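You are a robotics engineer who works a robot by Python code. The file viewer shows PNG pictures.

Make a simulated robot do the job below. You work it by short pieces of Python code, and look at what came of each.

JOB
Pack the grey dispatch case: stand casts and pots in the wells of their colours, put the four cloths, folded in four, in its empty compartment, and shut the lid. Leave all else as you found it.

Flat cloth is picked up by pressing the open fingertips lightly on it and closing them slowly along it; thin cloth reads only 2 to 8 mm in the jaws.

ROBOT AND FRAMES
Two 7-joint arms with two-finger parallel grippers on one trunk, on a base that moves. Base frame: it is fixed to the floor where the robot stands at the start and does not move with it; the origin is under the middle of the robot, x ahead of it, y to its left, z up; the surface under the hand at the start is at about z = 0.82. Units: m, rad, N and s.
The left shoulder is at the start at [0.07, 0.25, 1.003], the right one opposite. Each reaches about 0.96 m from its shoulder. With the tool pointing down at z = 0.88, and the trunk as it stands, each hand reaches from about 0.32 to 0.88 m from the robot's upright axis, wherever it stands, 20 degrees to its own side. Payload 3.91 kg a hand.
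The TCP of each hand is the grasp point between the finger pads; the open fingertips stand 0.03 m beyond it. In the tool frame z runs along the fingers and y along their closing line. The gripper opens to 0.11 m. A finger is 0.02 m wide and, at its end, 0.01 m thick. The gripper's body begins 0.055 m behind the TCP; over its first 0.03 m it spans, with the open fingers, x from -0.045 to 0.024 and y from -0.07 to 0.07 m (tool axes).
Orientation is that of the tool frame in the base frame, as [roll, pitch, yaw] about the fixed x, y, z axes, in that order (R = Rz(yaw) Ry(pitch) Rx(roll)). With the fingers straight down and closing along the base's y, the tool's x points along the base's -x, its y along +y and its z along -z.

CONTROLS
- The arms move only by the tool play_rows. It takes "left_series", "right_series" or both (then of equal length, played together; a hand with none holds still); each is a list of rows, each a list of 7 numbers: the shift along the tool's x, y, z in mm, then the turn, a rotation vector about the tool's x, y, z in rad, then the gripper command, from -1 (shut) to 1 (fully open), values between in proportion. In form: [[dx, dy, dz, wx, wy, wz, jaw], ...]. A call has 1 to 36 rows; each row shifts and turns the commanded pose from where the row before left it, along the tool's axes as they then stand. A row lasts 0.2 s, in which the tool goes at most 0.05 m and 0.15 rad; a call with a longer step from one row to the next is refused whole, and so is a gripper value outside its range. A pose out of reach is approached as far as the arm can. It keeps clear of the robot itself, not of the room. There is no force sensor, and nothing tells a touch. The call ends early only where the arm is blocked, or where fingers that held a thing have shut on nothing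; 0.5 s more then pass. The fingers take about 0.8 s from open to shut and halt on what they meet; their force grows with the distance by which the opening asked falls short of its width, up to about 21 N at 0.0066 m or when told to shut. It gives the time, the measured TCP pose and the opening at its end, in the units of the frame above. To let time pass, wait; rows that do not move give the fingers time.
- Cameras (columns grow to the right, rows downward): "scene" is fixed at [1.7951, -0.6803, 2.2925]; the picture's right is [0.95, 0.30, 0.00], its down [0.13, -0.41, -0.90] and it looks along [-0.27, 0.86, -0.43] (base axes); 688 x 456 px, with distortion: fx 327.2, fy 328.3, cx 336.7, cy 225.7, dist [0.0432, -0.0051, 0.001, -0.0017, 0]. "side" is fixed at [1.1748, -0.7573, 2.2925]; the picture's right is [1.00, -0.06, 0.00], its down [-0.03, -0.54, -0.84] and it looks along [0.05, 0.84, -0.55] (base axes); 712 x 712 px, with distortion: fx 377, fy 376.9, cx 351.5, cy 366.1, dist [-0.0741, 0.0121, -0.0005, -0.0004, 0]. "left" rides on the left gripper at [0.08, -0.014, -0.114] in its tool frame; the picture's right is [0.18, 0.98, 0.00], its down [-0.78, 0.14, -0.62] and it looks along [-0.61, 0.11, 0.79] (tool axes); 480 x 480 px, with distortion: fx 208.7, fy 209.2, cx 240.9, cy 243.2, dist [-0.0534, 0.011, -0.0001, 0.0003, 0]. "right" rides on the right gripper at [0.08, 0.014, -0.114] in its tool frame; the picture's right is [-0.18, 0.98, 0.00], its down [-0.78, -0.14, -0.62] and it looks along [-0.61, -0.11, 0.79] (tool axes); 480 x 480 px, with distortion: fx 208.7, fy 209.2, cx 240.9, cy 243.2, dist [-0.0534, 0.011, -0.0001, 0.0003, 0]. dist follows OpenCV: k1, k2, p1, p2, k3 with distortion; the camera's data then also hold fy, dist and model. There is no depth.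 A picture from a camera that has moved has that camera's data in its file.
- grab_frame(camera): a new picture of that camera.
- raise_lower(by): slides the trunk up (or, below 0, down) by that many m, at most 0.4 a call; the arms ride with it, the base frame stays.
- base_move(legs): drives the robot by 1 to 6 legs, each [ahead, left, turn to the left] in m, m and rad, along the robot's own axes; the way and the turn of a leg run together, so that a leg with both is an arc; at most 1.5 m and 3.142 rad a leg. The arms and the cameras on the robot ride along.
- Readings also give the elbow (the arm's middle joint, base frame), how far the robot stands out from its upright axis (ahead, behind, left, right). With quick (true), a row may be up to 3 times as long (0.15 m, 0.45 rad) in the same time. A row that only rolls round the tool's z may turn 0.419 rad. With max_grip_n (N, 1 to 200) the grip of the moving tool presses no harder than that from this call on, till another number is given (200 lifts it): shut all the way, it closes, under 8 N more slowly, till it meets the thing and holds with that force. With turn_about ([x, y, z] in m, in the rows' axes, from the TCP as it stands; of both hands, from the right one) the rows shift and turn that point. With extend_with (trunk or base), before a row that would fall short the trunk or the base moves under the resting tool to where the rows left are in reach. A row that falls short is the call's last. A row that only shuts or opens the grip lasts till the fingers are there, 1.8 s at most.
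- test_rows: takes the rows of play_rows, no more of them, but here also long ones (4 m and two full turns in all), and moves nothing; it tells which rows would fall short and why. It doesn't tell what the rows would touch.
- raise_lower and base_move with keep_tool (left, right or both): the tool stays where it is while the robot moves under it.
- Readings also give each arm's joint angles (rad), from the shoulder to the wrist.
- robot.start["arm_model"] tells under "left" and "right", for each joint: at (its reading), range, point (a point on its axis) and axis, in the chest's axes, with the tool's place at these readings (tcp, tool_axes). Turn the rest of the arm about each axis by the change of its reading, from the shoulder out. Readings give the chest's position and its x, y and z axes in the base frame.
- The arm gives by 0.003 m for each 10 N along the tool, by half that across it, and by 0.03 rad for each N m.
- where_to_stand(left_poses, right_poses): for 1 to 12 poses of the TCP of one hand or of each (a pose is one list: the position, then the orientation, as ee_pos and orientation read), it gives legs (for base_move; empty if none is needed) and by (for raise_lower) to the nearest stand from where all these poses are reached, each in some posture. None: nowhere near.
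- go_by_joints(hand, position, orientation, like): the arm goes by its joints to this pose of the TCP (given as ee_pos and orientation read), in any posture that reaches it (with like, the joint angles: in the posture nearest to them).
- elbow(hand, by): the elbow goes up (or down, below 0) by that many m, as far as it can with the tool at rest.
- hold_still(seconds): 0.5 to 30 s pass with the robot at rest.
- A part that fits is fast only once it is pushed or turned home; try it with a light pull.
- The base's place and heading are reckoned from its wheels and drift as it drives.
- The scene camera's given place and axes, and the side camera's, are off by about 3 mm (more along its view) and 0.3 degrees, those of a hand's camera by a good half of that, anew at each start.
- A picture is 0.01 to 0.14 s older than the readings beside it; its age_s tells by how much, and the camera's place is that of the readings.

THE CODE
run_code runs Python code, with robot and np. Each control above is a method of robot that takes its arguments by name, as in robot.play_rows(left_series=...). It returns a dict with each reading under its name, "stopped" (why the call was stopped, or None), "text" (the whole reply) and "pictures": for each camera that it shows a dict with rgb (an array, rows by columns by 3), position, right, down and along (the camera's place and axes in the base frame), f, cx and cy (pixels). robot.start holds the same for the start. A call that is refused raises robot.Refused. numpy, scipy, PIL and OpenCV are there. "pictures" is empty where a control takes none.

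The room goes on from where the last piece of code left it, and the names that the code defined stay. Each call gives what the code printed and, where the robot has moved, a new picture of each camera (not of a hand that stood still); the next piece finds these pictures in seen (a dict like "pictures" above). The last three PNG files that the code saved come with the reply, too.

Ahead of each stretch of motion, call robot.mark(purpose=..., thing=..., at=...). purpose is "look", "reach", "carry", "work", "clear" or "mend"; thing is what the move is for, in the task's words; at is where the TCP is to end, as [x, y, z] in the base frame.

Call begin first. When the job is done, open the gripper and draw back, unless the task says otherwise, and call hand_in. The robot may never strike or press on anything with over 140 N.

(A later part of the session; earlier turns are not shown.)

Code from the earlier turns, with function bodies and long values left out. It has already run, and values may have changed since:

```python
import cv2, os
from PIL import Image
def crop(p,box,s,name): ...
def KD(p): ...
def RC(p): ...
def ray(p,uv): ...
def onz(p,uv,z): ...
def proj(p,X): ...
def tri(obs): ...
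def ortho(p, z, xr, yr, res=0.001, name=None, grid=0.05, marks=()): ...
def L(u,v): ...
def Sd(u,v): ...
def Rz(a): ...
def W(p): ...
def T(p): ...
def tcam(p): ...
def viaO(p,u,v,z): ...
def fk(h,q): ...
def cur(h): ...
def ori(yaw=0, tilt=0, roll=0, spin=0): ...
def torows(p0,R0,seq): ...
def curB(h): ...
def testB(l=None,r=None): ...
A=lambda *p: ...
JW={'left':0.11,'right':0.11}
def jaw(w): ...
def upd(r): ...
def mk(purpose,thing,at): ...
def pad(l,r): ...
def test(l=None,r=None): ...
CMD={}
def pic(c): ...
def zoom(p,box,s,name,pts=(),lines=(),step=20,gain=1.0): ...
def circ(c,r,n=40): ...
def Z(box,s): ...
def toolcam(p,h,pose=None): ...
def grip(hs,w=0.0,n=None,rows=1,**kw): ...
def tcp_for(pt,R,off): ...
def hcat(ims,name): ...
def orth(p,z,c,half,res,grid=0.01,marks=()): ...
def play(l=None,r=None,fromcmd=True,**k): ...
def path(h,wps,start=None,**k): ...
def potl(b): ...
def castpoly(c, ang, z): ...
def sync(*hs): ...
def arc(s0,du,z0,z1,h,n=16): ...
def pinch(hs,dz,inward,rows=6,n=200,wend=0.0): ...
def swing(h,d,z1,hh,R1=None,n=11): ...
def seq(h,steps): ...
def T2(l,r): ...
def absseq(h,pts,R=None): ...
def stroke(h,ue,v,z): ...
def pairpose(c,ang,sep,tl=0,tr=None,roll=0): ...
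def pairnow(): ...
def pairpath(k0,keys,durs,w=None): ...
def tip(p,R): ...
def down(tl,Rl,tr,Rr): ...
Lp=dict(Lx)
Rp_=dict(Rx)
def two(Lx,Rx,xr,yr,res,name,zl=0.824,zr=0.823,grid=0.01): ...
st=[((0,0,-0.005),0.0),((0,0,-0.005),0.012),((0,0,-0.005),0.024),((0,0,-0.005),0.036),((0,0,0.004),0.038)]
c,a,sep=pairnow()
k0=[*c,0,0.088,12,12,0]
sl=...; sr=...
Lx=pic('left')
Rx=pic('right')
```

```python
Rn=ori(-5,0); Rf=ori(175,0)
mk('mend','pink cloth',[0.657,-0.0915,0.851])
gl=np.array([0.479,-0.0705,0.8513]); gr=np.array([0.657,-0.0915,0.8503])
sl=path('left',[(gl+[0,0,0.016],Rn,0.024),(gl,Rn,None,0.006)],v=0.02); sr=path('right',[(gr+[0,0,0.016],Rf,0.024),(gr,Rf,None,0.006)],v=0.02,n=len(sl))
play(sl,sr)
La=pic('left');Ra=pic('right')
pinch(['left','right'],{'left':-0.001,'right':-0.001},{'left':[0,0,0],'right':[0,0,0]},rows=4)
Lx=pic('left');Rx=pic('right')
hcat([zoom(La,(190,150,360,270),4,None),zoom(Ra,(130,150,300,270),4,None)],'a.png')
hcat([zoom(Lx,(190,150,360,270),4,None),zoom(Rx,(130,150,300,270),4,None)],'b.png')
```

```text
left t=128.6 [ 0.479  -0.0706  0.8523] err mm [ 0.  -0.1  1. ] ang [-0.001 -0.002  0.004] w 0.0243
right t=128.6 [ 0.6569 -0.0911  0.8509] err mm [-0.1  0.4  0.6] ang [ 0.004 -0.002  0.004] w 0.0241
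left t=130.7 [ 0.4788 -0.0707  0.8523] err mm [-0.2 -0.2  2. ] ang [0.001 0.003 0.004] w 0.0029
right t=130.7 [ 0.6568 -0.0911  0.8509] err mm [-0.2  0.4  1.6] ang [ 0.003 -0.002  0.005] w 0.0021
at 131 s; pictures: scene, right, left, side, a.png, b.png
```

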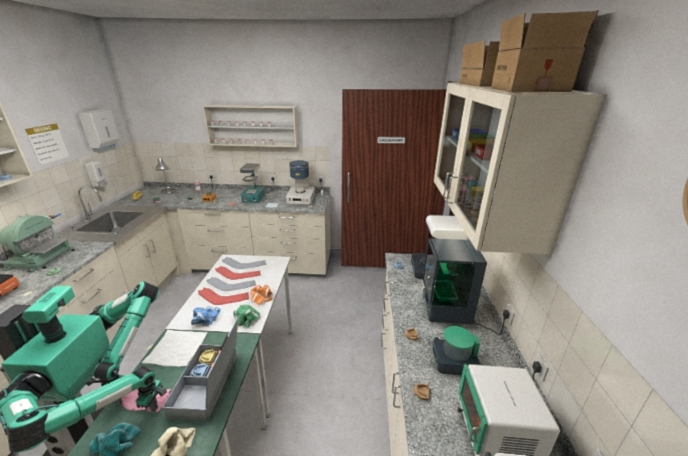

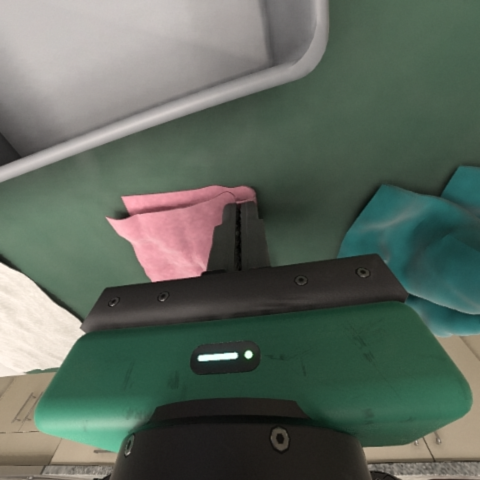

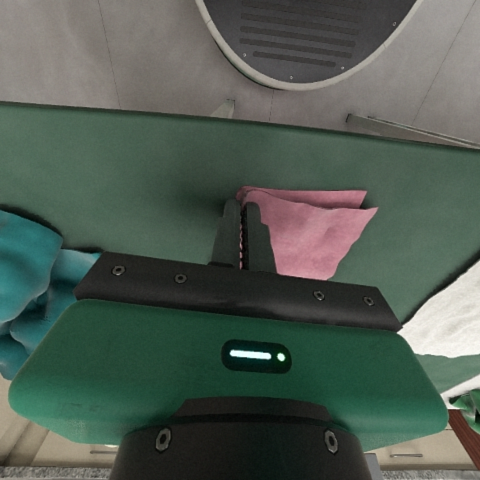

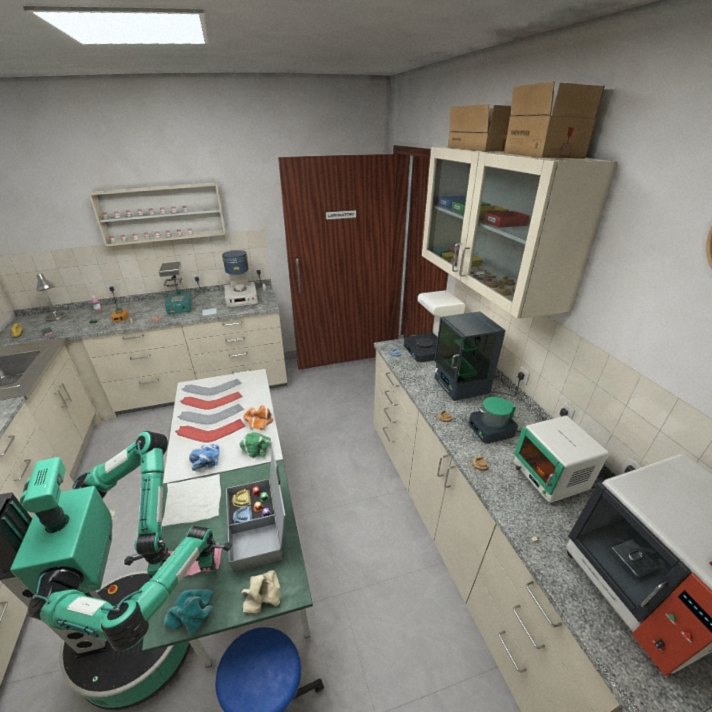

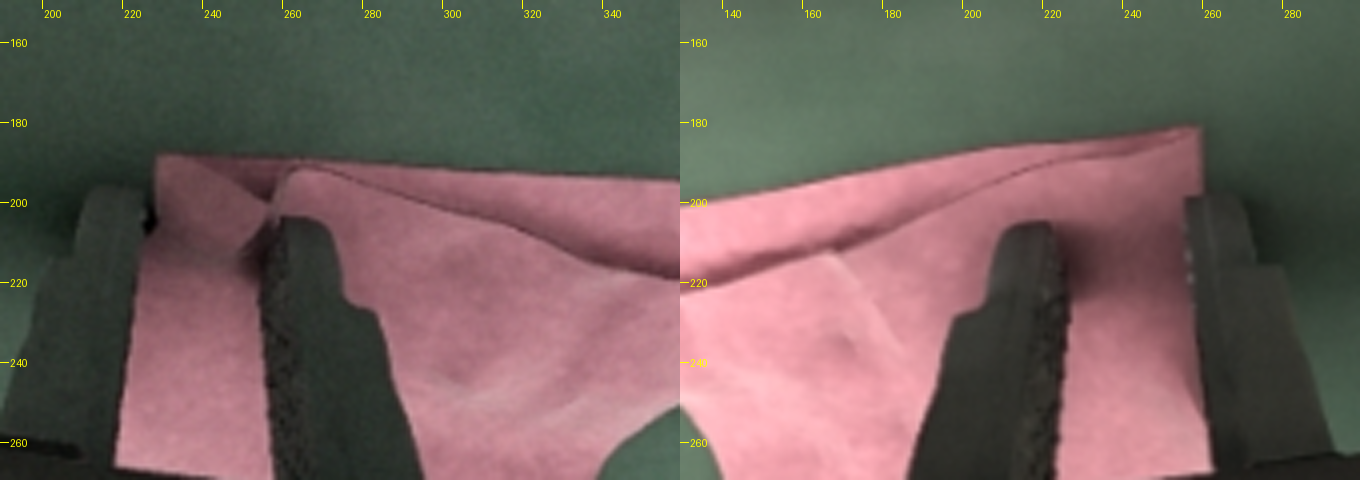

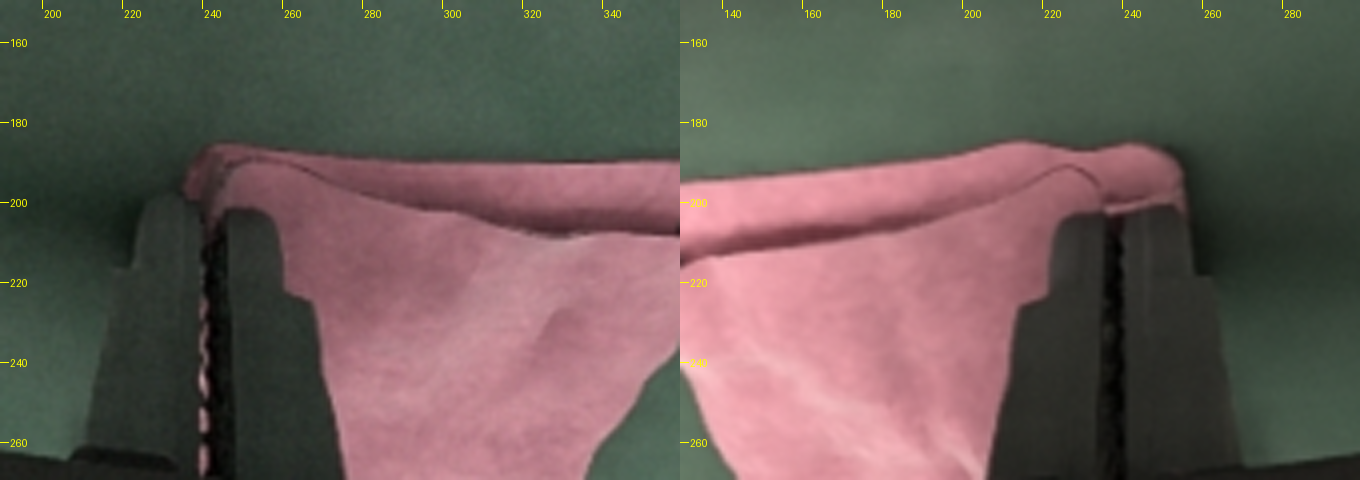

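```python
c,a,sep=pairnow(); print(c,a,sep)
k0=[*c,a,sep,0,0,0]
sl,sr=pairpath(k0,[[0.57,-0.05,0.87,86,0.195,0,0,0],[0.573,0.02,0.935,90,0.203,0,0,0],[0.575,0.06,0.965,90,0.206,0,0,0]],[3.5,3.5,3.5])
mk('mend','pink cloth',sr[-1][0])
play(sl,sr)
Lx=pic('left');Rx=pic('right');Sc=pic('scene');Sx=pic('side')
hcat([zoom(Lx,(205,135,285,215),8,None,gain=1.3),zoom(Rx,(200,135,280,215),8,None,gain=1.3)],'a.png')
hcat([zoom(Sc,(115,325,195,395),9,None,gain=1.4,lines=[[[0.45,0.06,0.86],[0.70,0.06,0.86]]]),zoom(Sx,(155,480,235,550),9,None,gain=1.4)],'b.png')
```

```text
[ 0.568  -0.081   0.8198] 83.27148790623133 0.17923448328934924
left t=133.4 [0.4725 0.0614 0.996 ] err mm [0.5 1.4 0.5] ang [-0.004 -0.007 -0.   ] w 0.0029
right t=133.4 [0.6754 0.0623 0.9951] err mm [-2.6  2.3  0.6] ang [-0.004 -0.003 -0.   ] w 0.0021
at 135 s; pictures: scene, right, left, side, a.png, b.png
```

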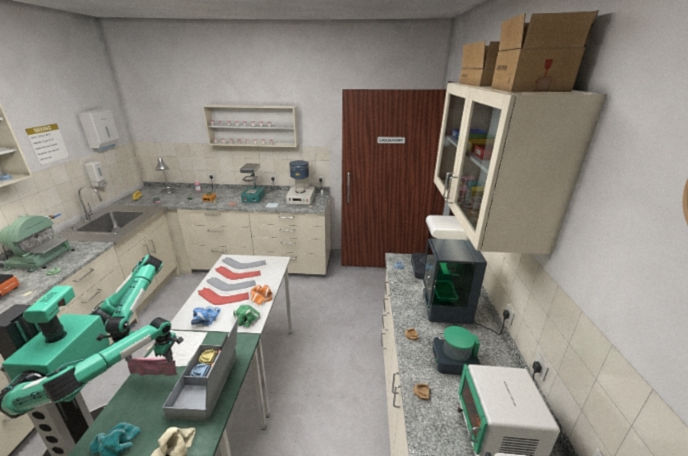

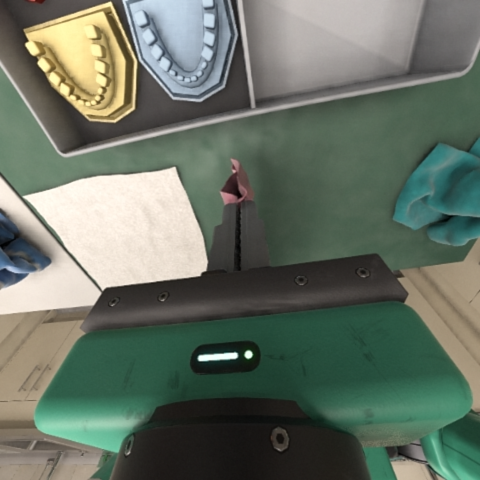

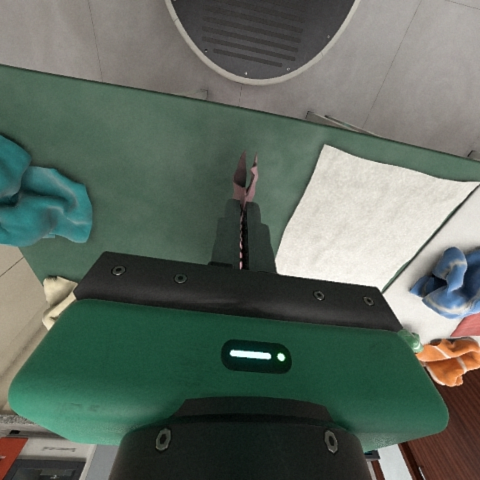

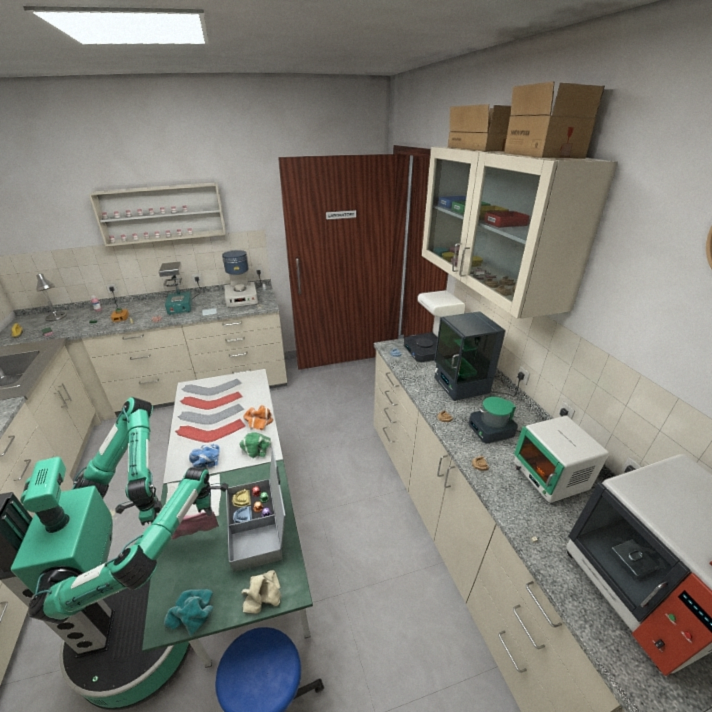

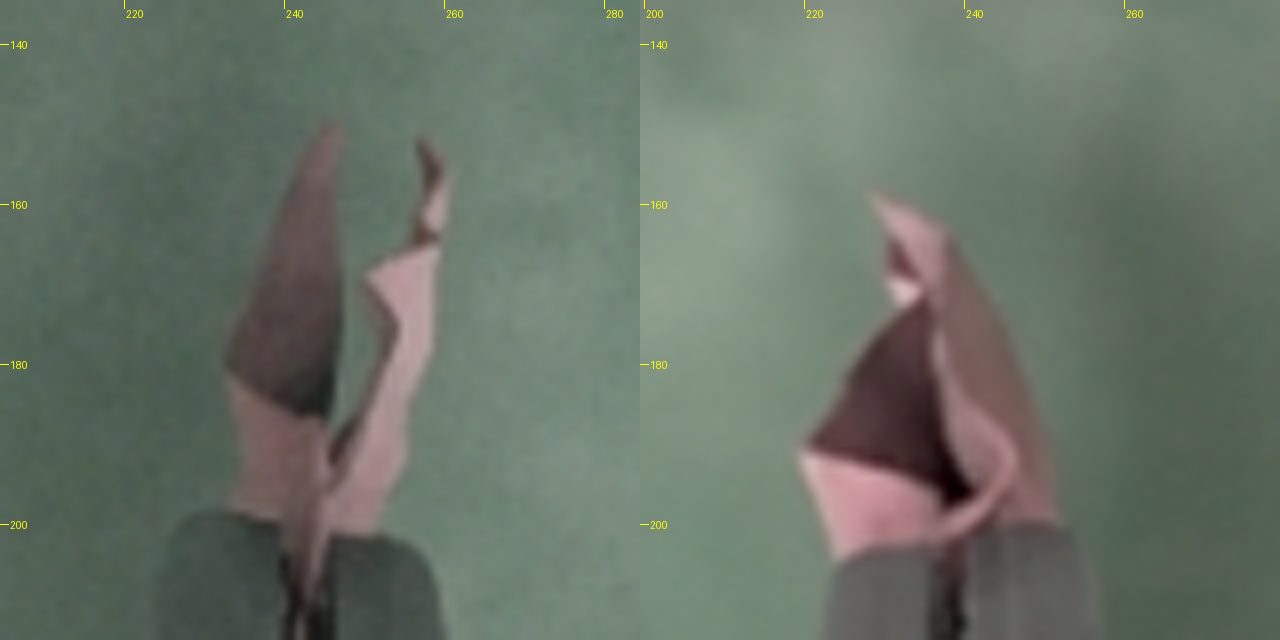

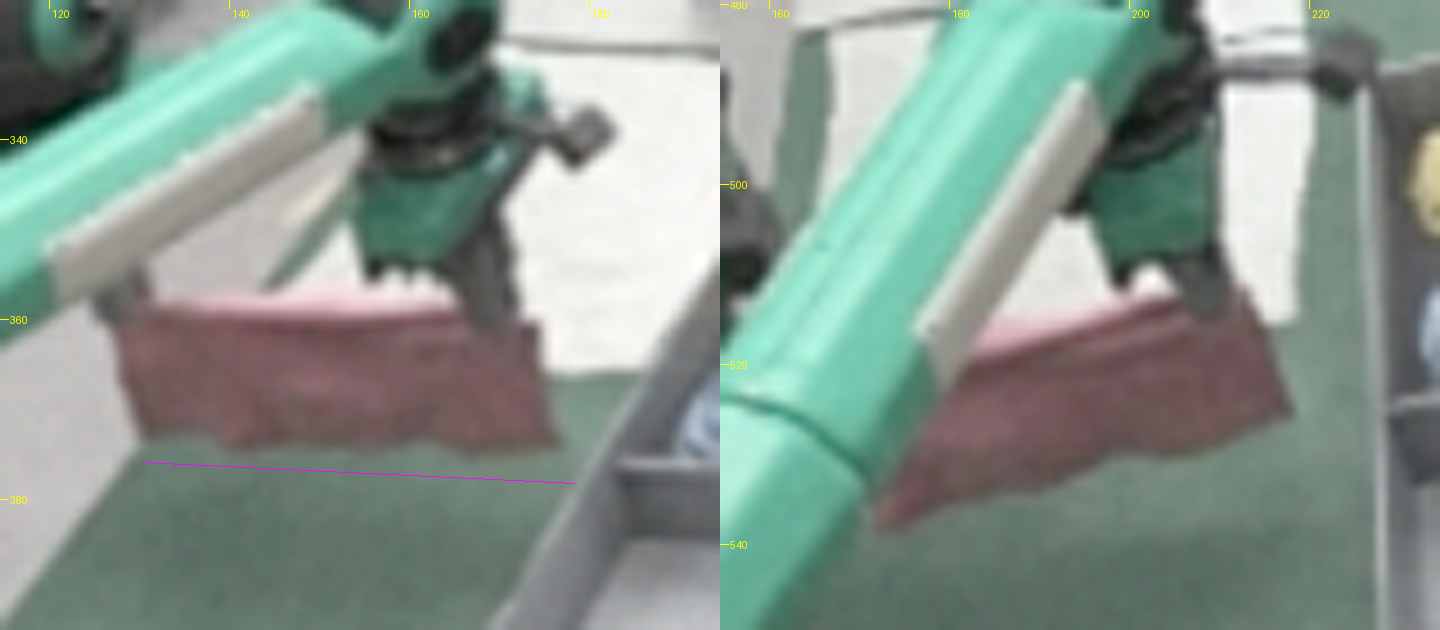

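```python
k0=[0.575,0.06,0.965,90,0.206,0,0,0]
keys=[[0.575,0.06,0.925,90,0.206,0,0,0],[0.575,0.03,0.892,90,0.206,0,0,0],[0.575,-0.012,0.855,90,0.206,0,0,0],[0.575,-0.055,0.828,90,0.206,0,0,0]]
sl,sr=pairpath(k0,keys,[2.5,2.5,3,3.5])
mk('mend','pink cloth',sr[-1][0])
play(sl,sr)
La=pic('left');Ra=pic('right')
st=[((0,-0.005,0),0.012),((0,-0.013,0),0.024),((0,-0.022,0.001),0.032),((0,-0.032,0.006),0.036),((0,-0.036,0.025),0.04),((0,-0.03,0.05),0.04)]
play(seq('left',st),seq('right',st),check=False)
Lx=pic('left');Rx=pic('right')
hcat([zoom(La,(180,130,420,280),3,None),zoom(Ra,(60,130,300,280),3,None)],'a.png')
two(Lx,Rx,(0.43,0.73),(-0.12,0.09),0.00035,'b.png',0.826,0.825)
```

```text
left t=137.8 [ 0.4738 -0.0546  0.8598] err mm [1.8 0.4 1.3] ang [-0.002 -0.005 -0.   ] w 0.0029
right t=137.8 [ 0.6764 -0.053   0.8584] err mm [-1.6  2.   0.9] ang [-0.004 -0.     0.002] w 0.0021
left t=139.5 [ 0.4721 -0.0852  0.9087] err mm [ 0.1 -0.2  0.2] ang [-0.     0.003  0.001] w 0.0399
right t=139.5 [ 0.6774 -0.0839  0.9074] err mm [-0.6  1.1 -0.1] ang [ 0.002 -0.003  0.002] w 0.0401
at 139 s; pictures: scene, right, left, side, a.png, b.png
```

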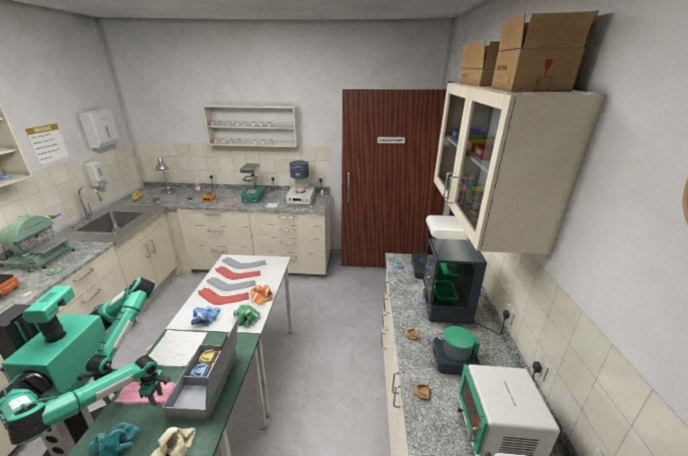

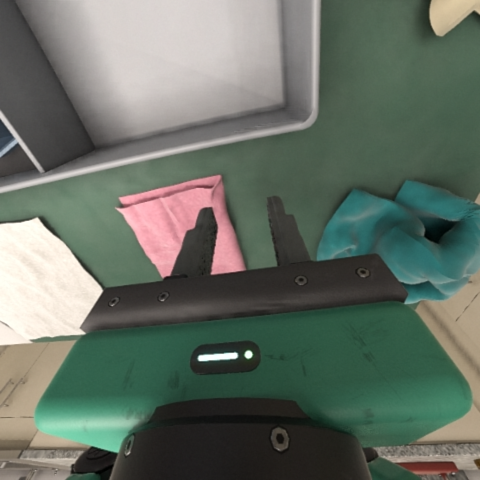

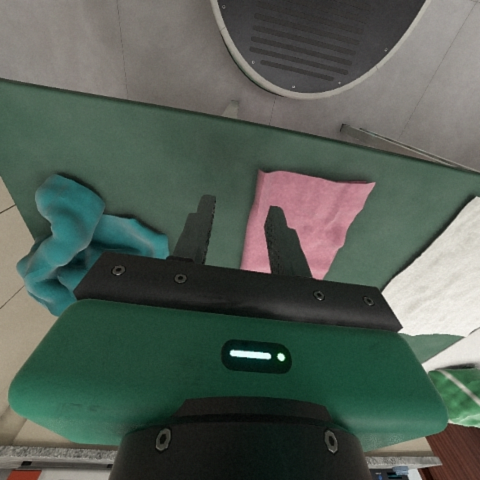

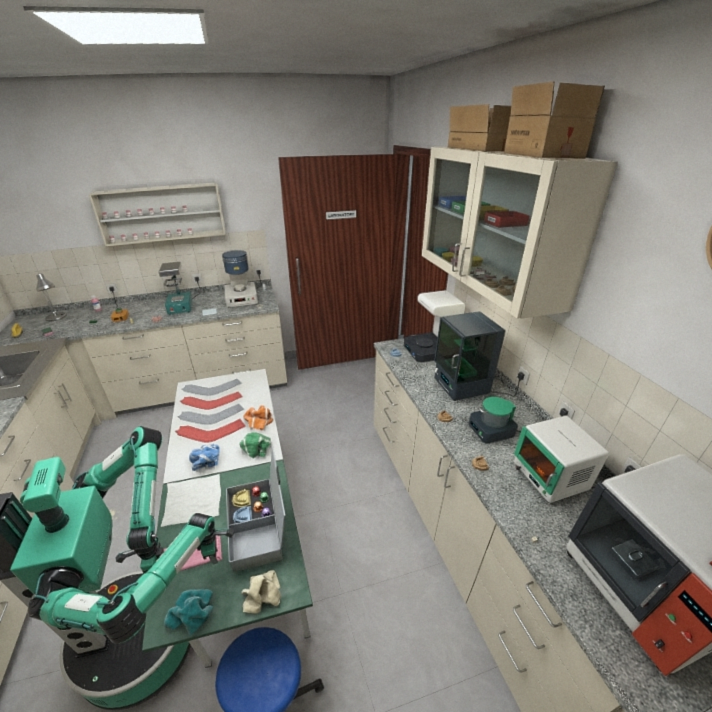

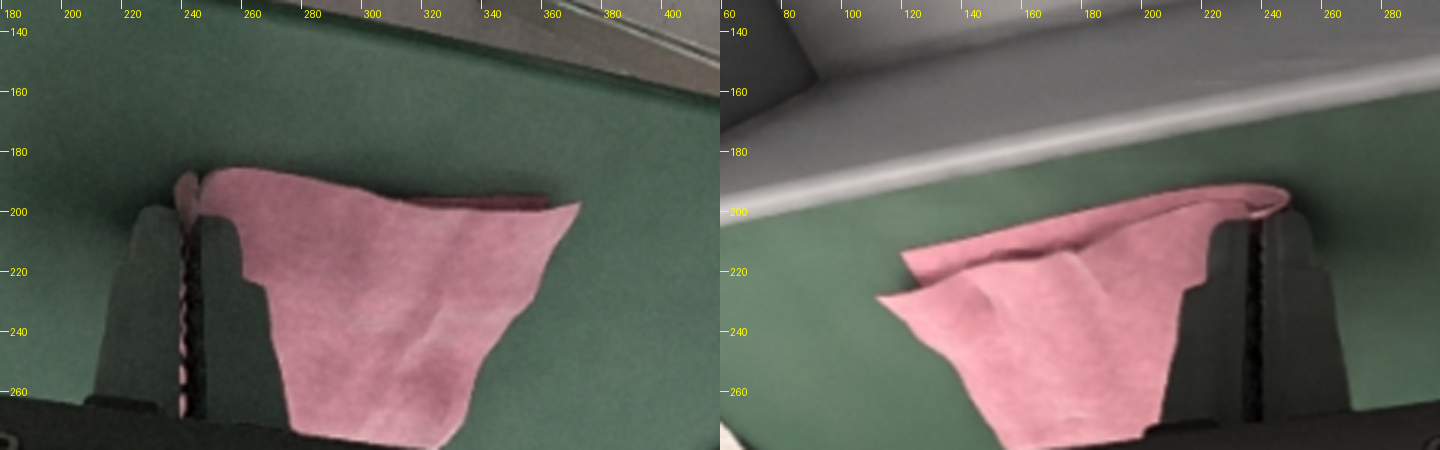

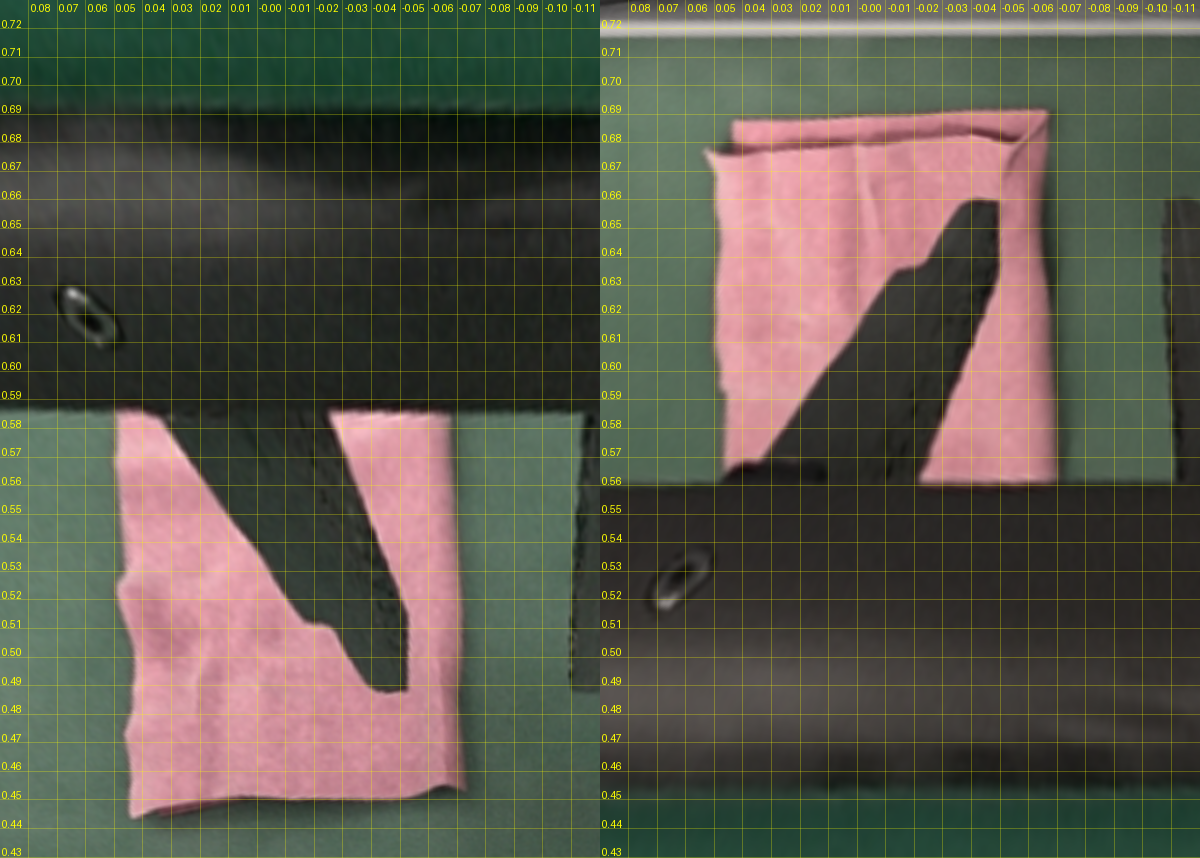

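```python
sync('left','right')
c,a,sep=pairnow()
k0=[*c,a,sep,0,0,0]
keys=[[0.57,-0.045,0.885,45,0.16,7,7,0],[0.568,-0.013,0.852,0,0.08,13,13,0]]
sl,sr=pairpath(k0,keys,[6.5,6.5],w=0.08)
for i in range(len(sl)):
    w_=0.04+0.04*min(1,(i+1)/8); sl[i]=(*sl[i][:2],w_); sr[i]=(*sr[i][:2],w_)
mk('reach','pink cloth',sr[-1][0])
play(sl,sr); sync('left','right')
Lx=pic('left');Rx=pic('right')
two(Lx,Rx,(0.43,0.71),(-0.10,0.08),0.00035,'b.png',0.826,0.825)
```

```text
left t=142.8 [0.5682 0.0339 0.8819] err mm [0.1 0.2 0. ] ang [ 0.002 -0.005 -0.004] w 0.0799
right t=142.8 [ 0.5678 -0.0603  0.8806] err mm [-0.2 -0.6  0. ] ang [0.002 0.001 0.001] w 0.0802
at 143 s; pictures: scene, right, left, side, b.png
```

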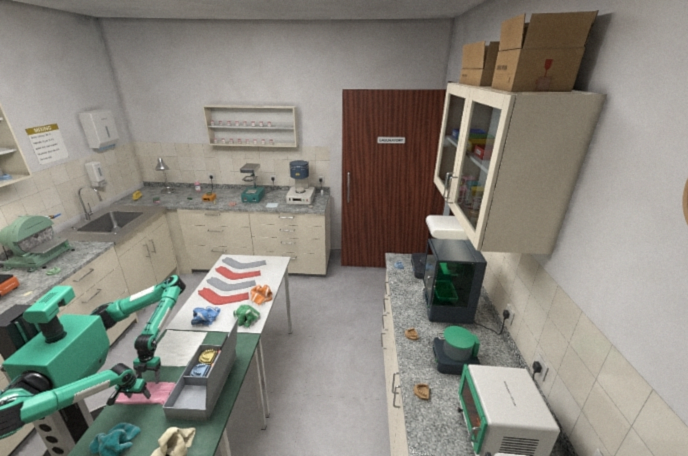

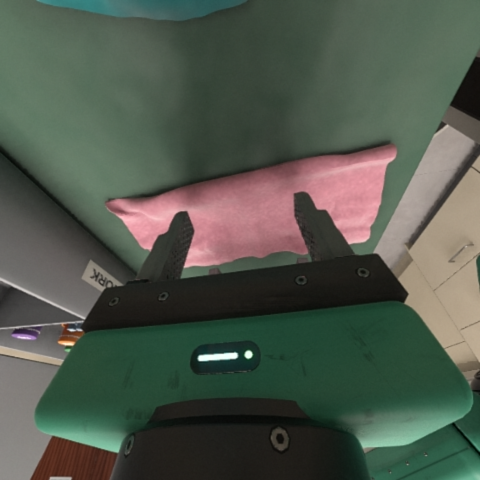

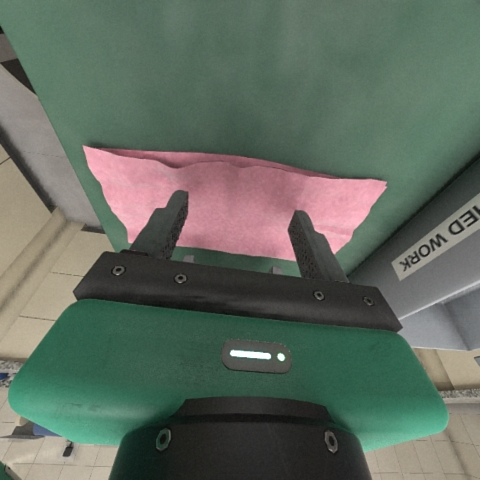

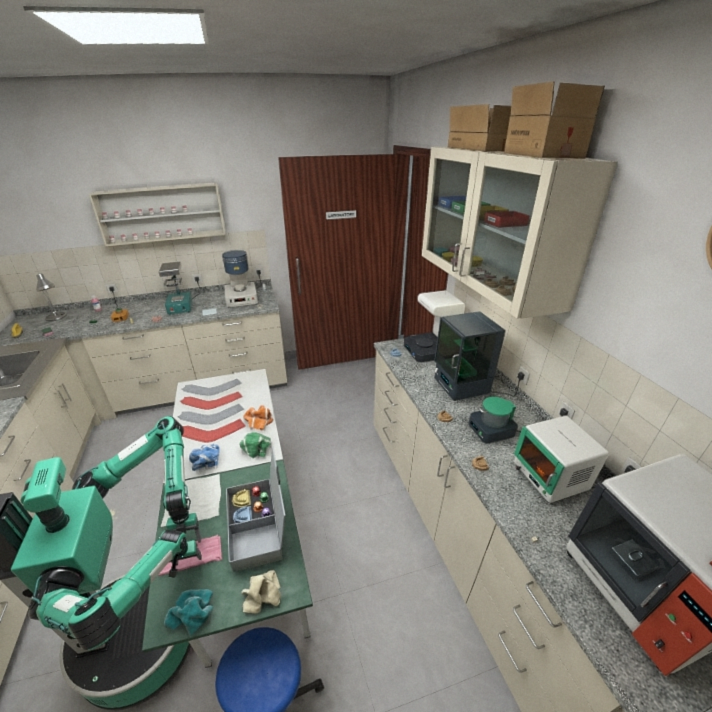

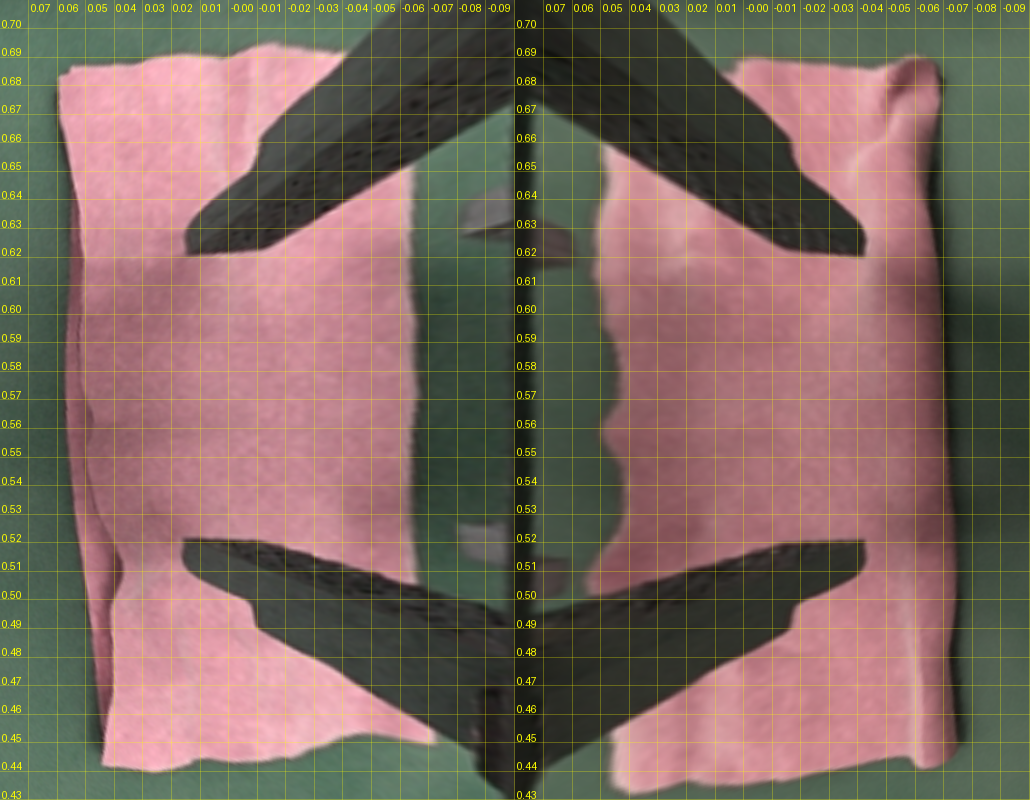

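```python
RL13=ori(-90,13);RR13=ori(90,13)
mk('work','pink cloth',tip([0.563,-0.051,0.823],RR13))
down([0.565,0.033,0.8230],RL13,[0.563,-0.051,0.8221],RR13)
pinch(['left','right'],{'left':-0.0015,'right':-0.0015},{'left':[0,0,0],'right':[0,0,0]},rows=11)
Lx=pic('left');Rx=pic('right')
hcat([zoom(Lx,(130,150,370,280),3,None,gain=1.3),zoom(Rx,(120,150,360,280),3,None,gain=1.3)],'a.png')
two(Lx,Rx,(0.43,0.71),(-0.10,0.08),0.00035,'b.png',0.824,0.823)
```

```text
left t=144.3 [0.5646 0.04   0.8527] err mm [-0.4  0.3  0.5] ang [-0.    -0.004  0.   ] w 0.0799
right t=144.3 [ 0.5635 -0.0577  0.8523] err mm [0.5 0.1 1. ] ang [ 0.002 -0.     0.003] w 0.0801
left t=159.3 [0.5648 0.0398 0.8523] err mm [-0.2  0.   1.6] ang [-0.009 -0.002  0.005] w 0.0069
right t=159.3 [ 0.5632 -0.0575  0.8522] err mm [0.2 0.3 2.4] ang [-0.005  0.001  0.003] w 0.009
at 159 s; pictures: scene, right, left, side, a.png, b.png
```

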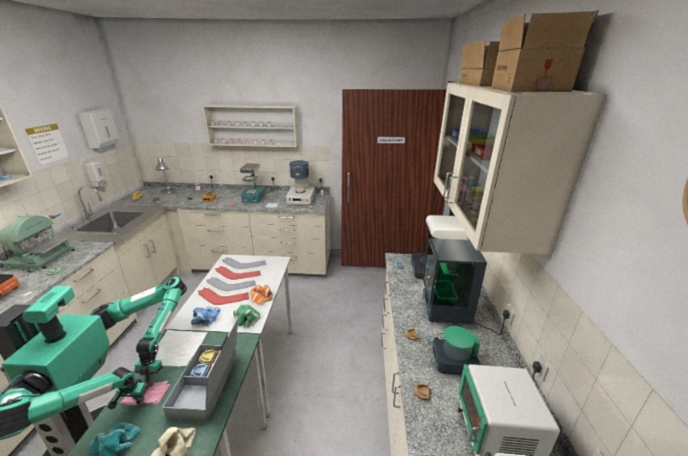

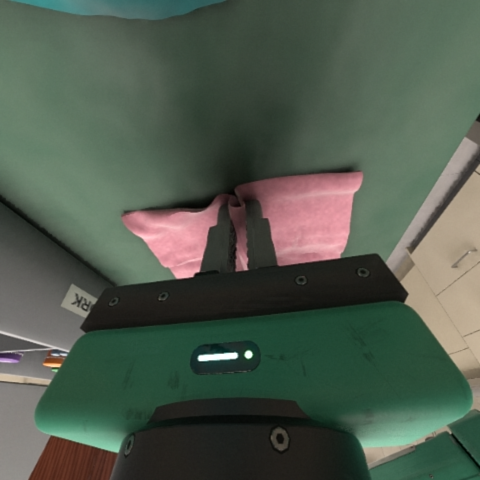

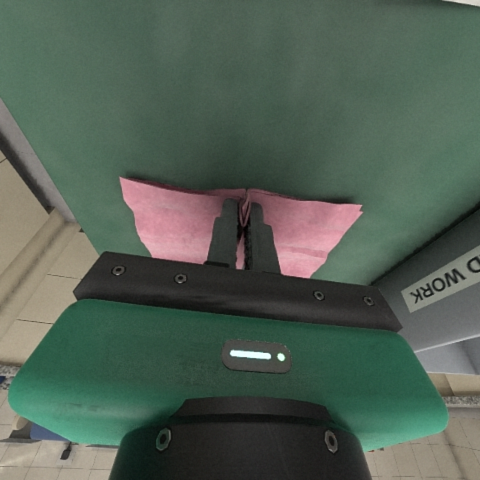

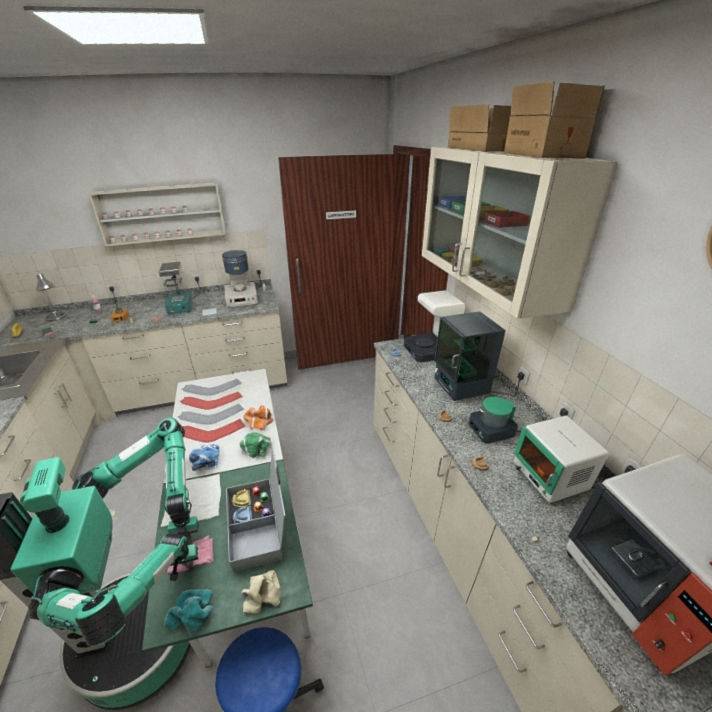

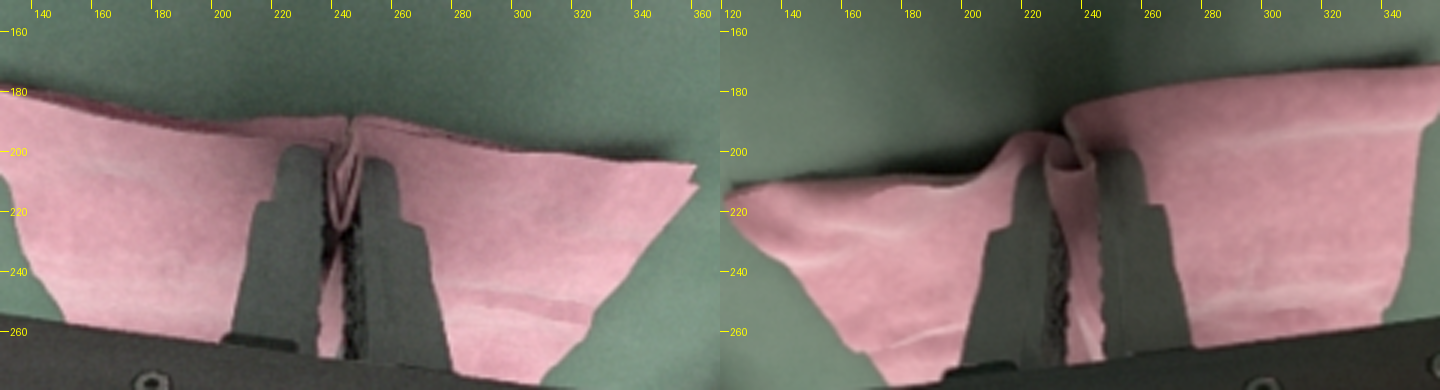

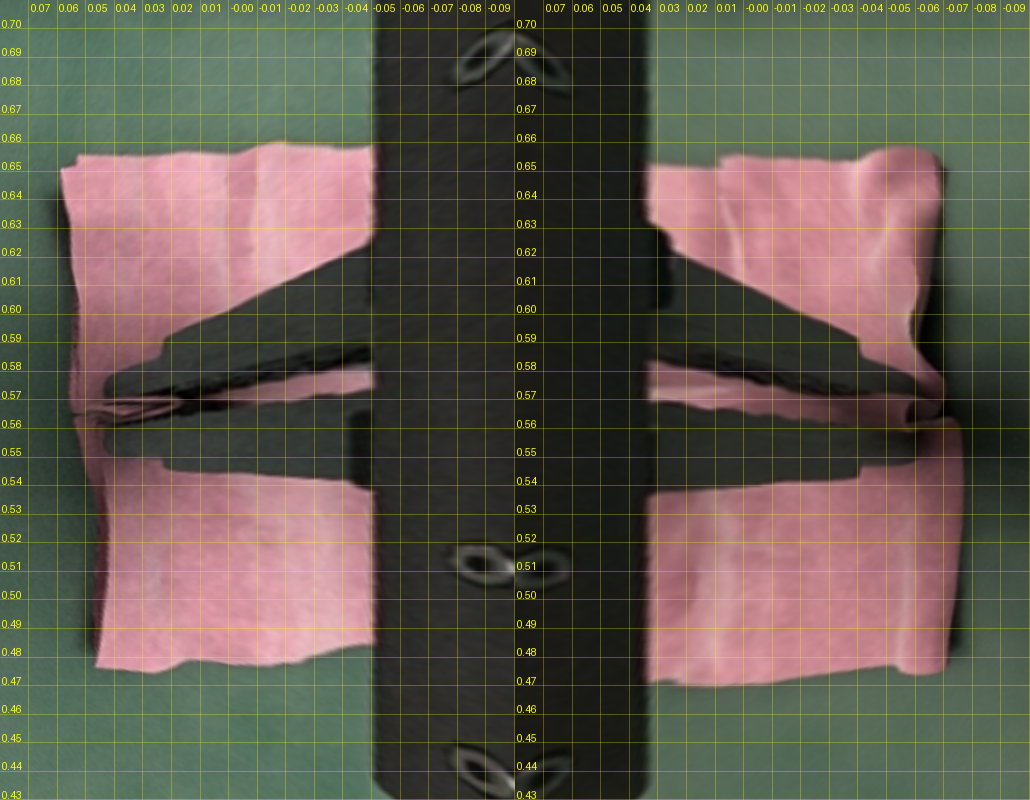

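```python
def pinch(hs,dz,inward,rows=6,n=200):
    S_={}
    for h in hs:
        p,R=CMD[h]; w0=JW[h]; d=np.array(inward[h],float); p0=p.copy(); p=p+[0,0,dz[h]]
        s=[(p0+[0,0,dz[h]*0.7],R,w0)]
        for t in np.linspace(0,1,rows+1)[1:]:
            s.append((p0+[0,0,dz[h]*(0.7+0.3*t)]+d*w0/2*t,R,w0*(1-t)))
        s.append(s[-1]); S_[h]=s
    return play(S_.get('left'),S_.get('right'),check=False,max_grip_n=n)
c,a,sep=pairnow(); print(c,a,sep)
k0=[*c,0,sep,13,13,0]
sl,sr=pairpath(k0,[[c[0],c[1],0.88,0,sep,13,13,0]],[3.5])
mk('carry','pink cloth',tip([0.80,-0.09,0.835],RR13))
play(sl,sr)
Lx=pic('left');Rx=pic('right')
hcat([zoom(Lx,(150,120,350,260),3.5,None,gain=1.3),zoom(Rx,(140,120,340,260),3.5,None,gain=1.3)],'a.png')
```

```text
[ 0.564   -0.009    0.82105] -1.36392753160292 0.0840238061504
left t=161.2 [0.5648 0.039  0.9094] err mm [-0.2 -0.7 -0.3] ang [-0.007  0.002  0.004] w 0.0042
right t=161.2 [ 0.5634 -0.0577  0.9086] err mm [ 0.4  0.  -0.2] ang [-0.007  0.002  0.001] w 0.005
at 161 s; pictures: scene, right, left, side, a.png
```

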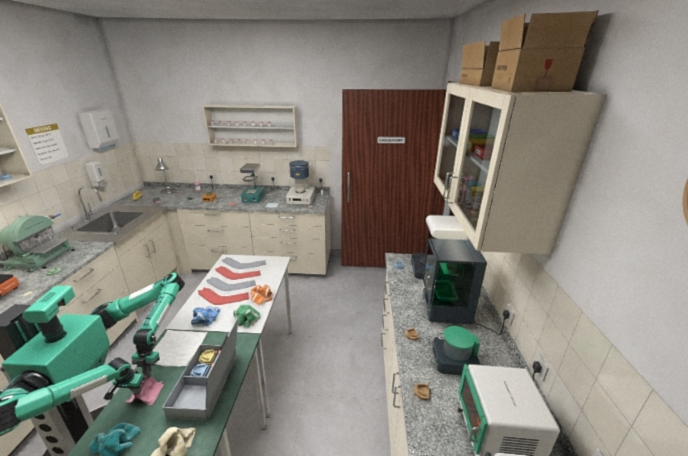

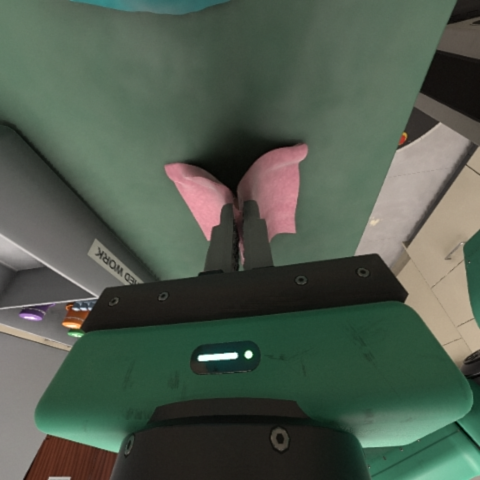

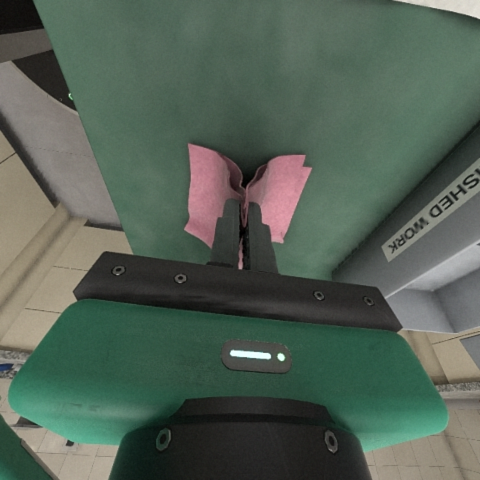

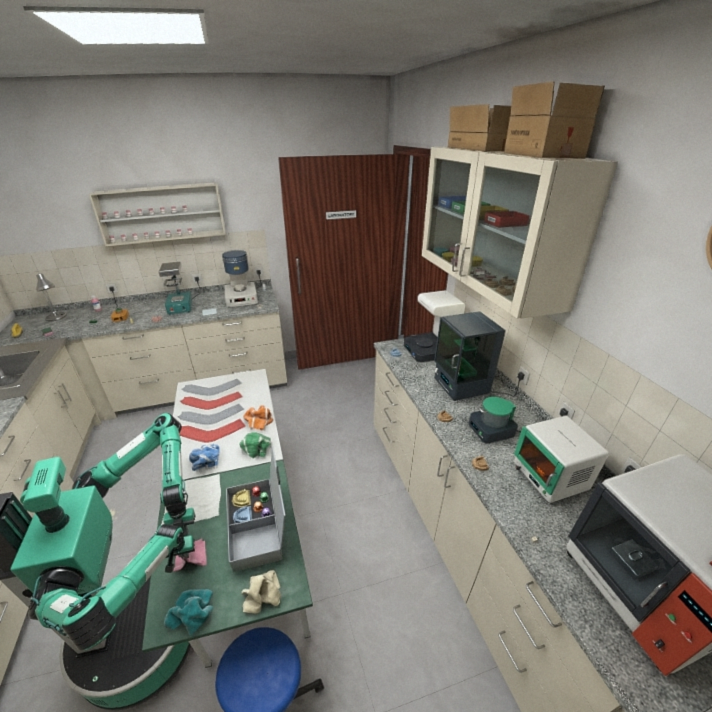

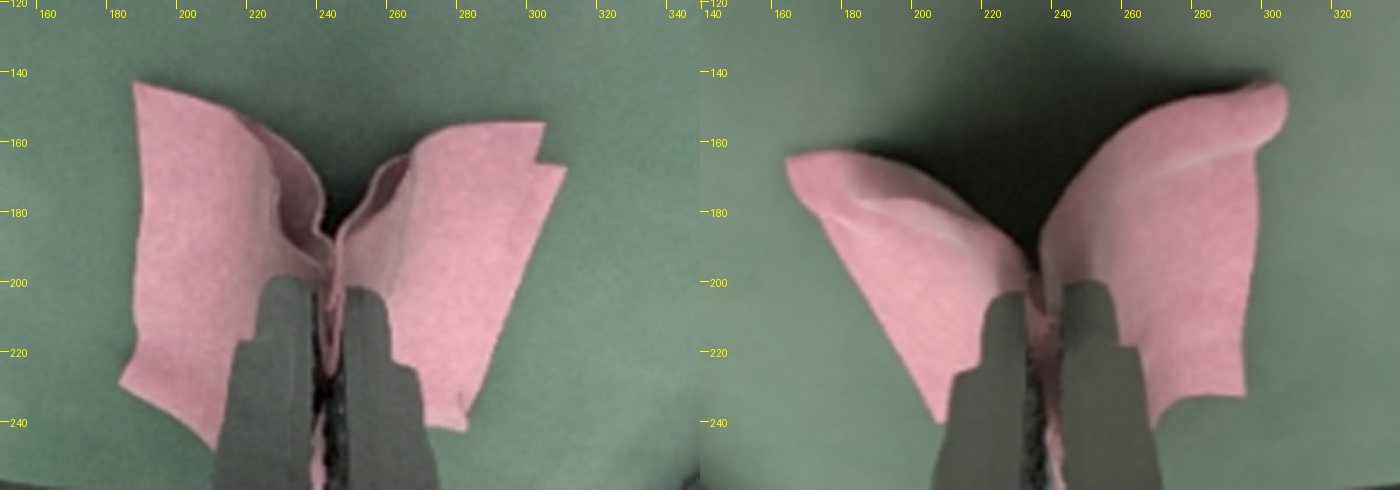

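```python
c,a,sep=pairnow()
k0=[*c,0,sep,13,13,0]
K1=[0.888,-0.044,0.94,0,sep,13,13,14]
keys=[[0.595,-0.02,0.975,0,sep,13,13,0],[0.71,-0.04,1.018,0,sep,13,13,5],[0.83,-0.044,1.0,0,sep,13,13,12],K1]
lay=[[0.888,-0.044,0.917,0,sep,13,13,14],[0.868,-0.044,0.888,0,sep,13,13,12],[0.838,-0.044,0.858,0,sep,13,13,8],[0.808,-0.044,0.837,0,sep,13,13,3]]
sl,sr=pairpath(k0,keys+lay,[3.5,4,4,4,2,2,2,3]); print(test(sl,sr))
sl,sr=pairpath(k0,keys,[3.5,4,4,4.5])
play(sl,sr)
Lx=pic('left');Rx=pic('right')
hcat([zoom(Lx,(110,90,350,260),3,None,gain=1.3),zoom(Rx,(130,90,370,260),3,None,gain=1.3)],'a.png')
two(Lx,Rx,(0.72,0.96),(-0.16,0.06),0.00035,'b.png',0.826,0.826)
```

```text
every row is in reach
left t=165.3 [0.8832 0.005  0.9681] err mm [ 1.3  0.3 -0.7] ang [-0.002  0.006  0.001] w 0.0042
right t=165.3 [ 0.8801 -0.0932  0.9689] err mm [ 0.2 -0.5  1. ] ang [-0.002 -0.003 -0.004] w 0.005
at 167 s; pictures: scene, right, left, side, a.png, b.png
```

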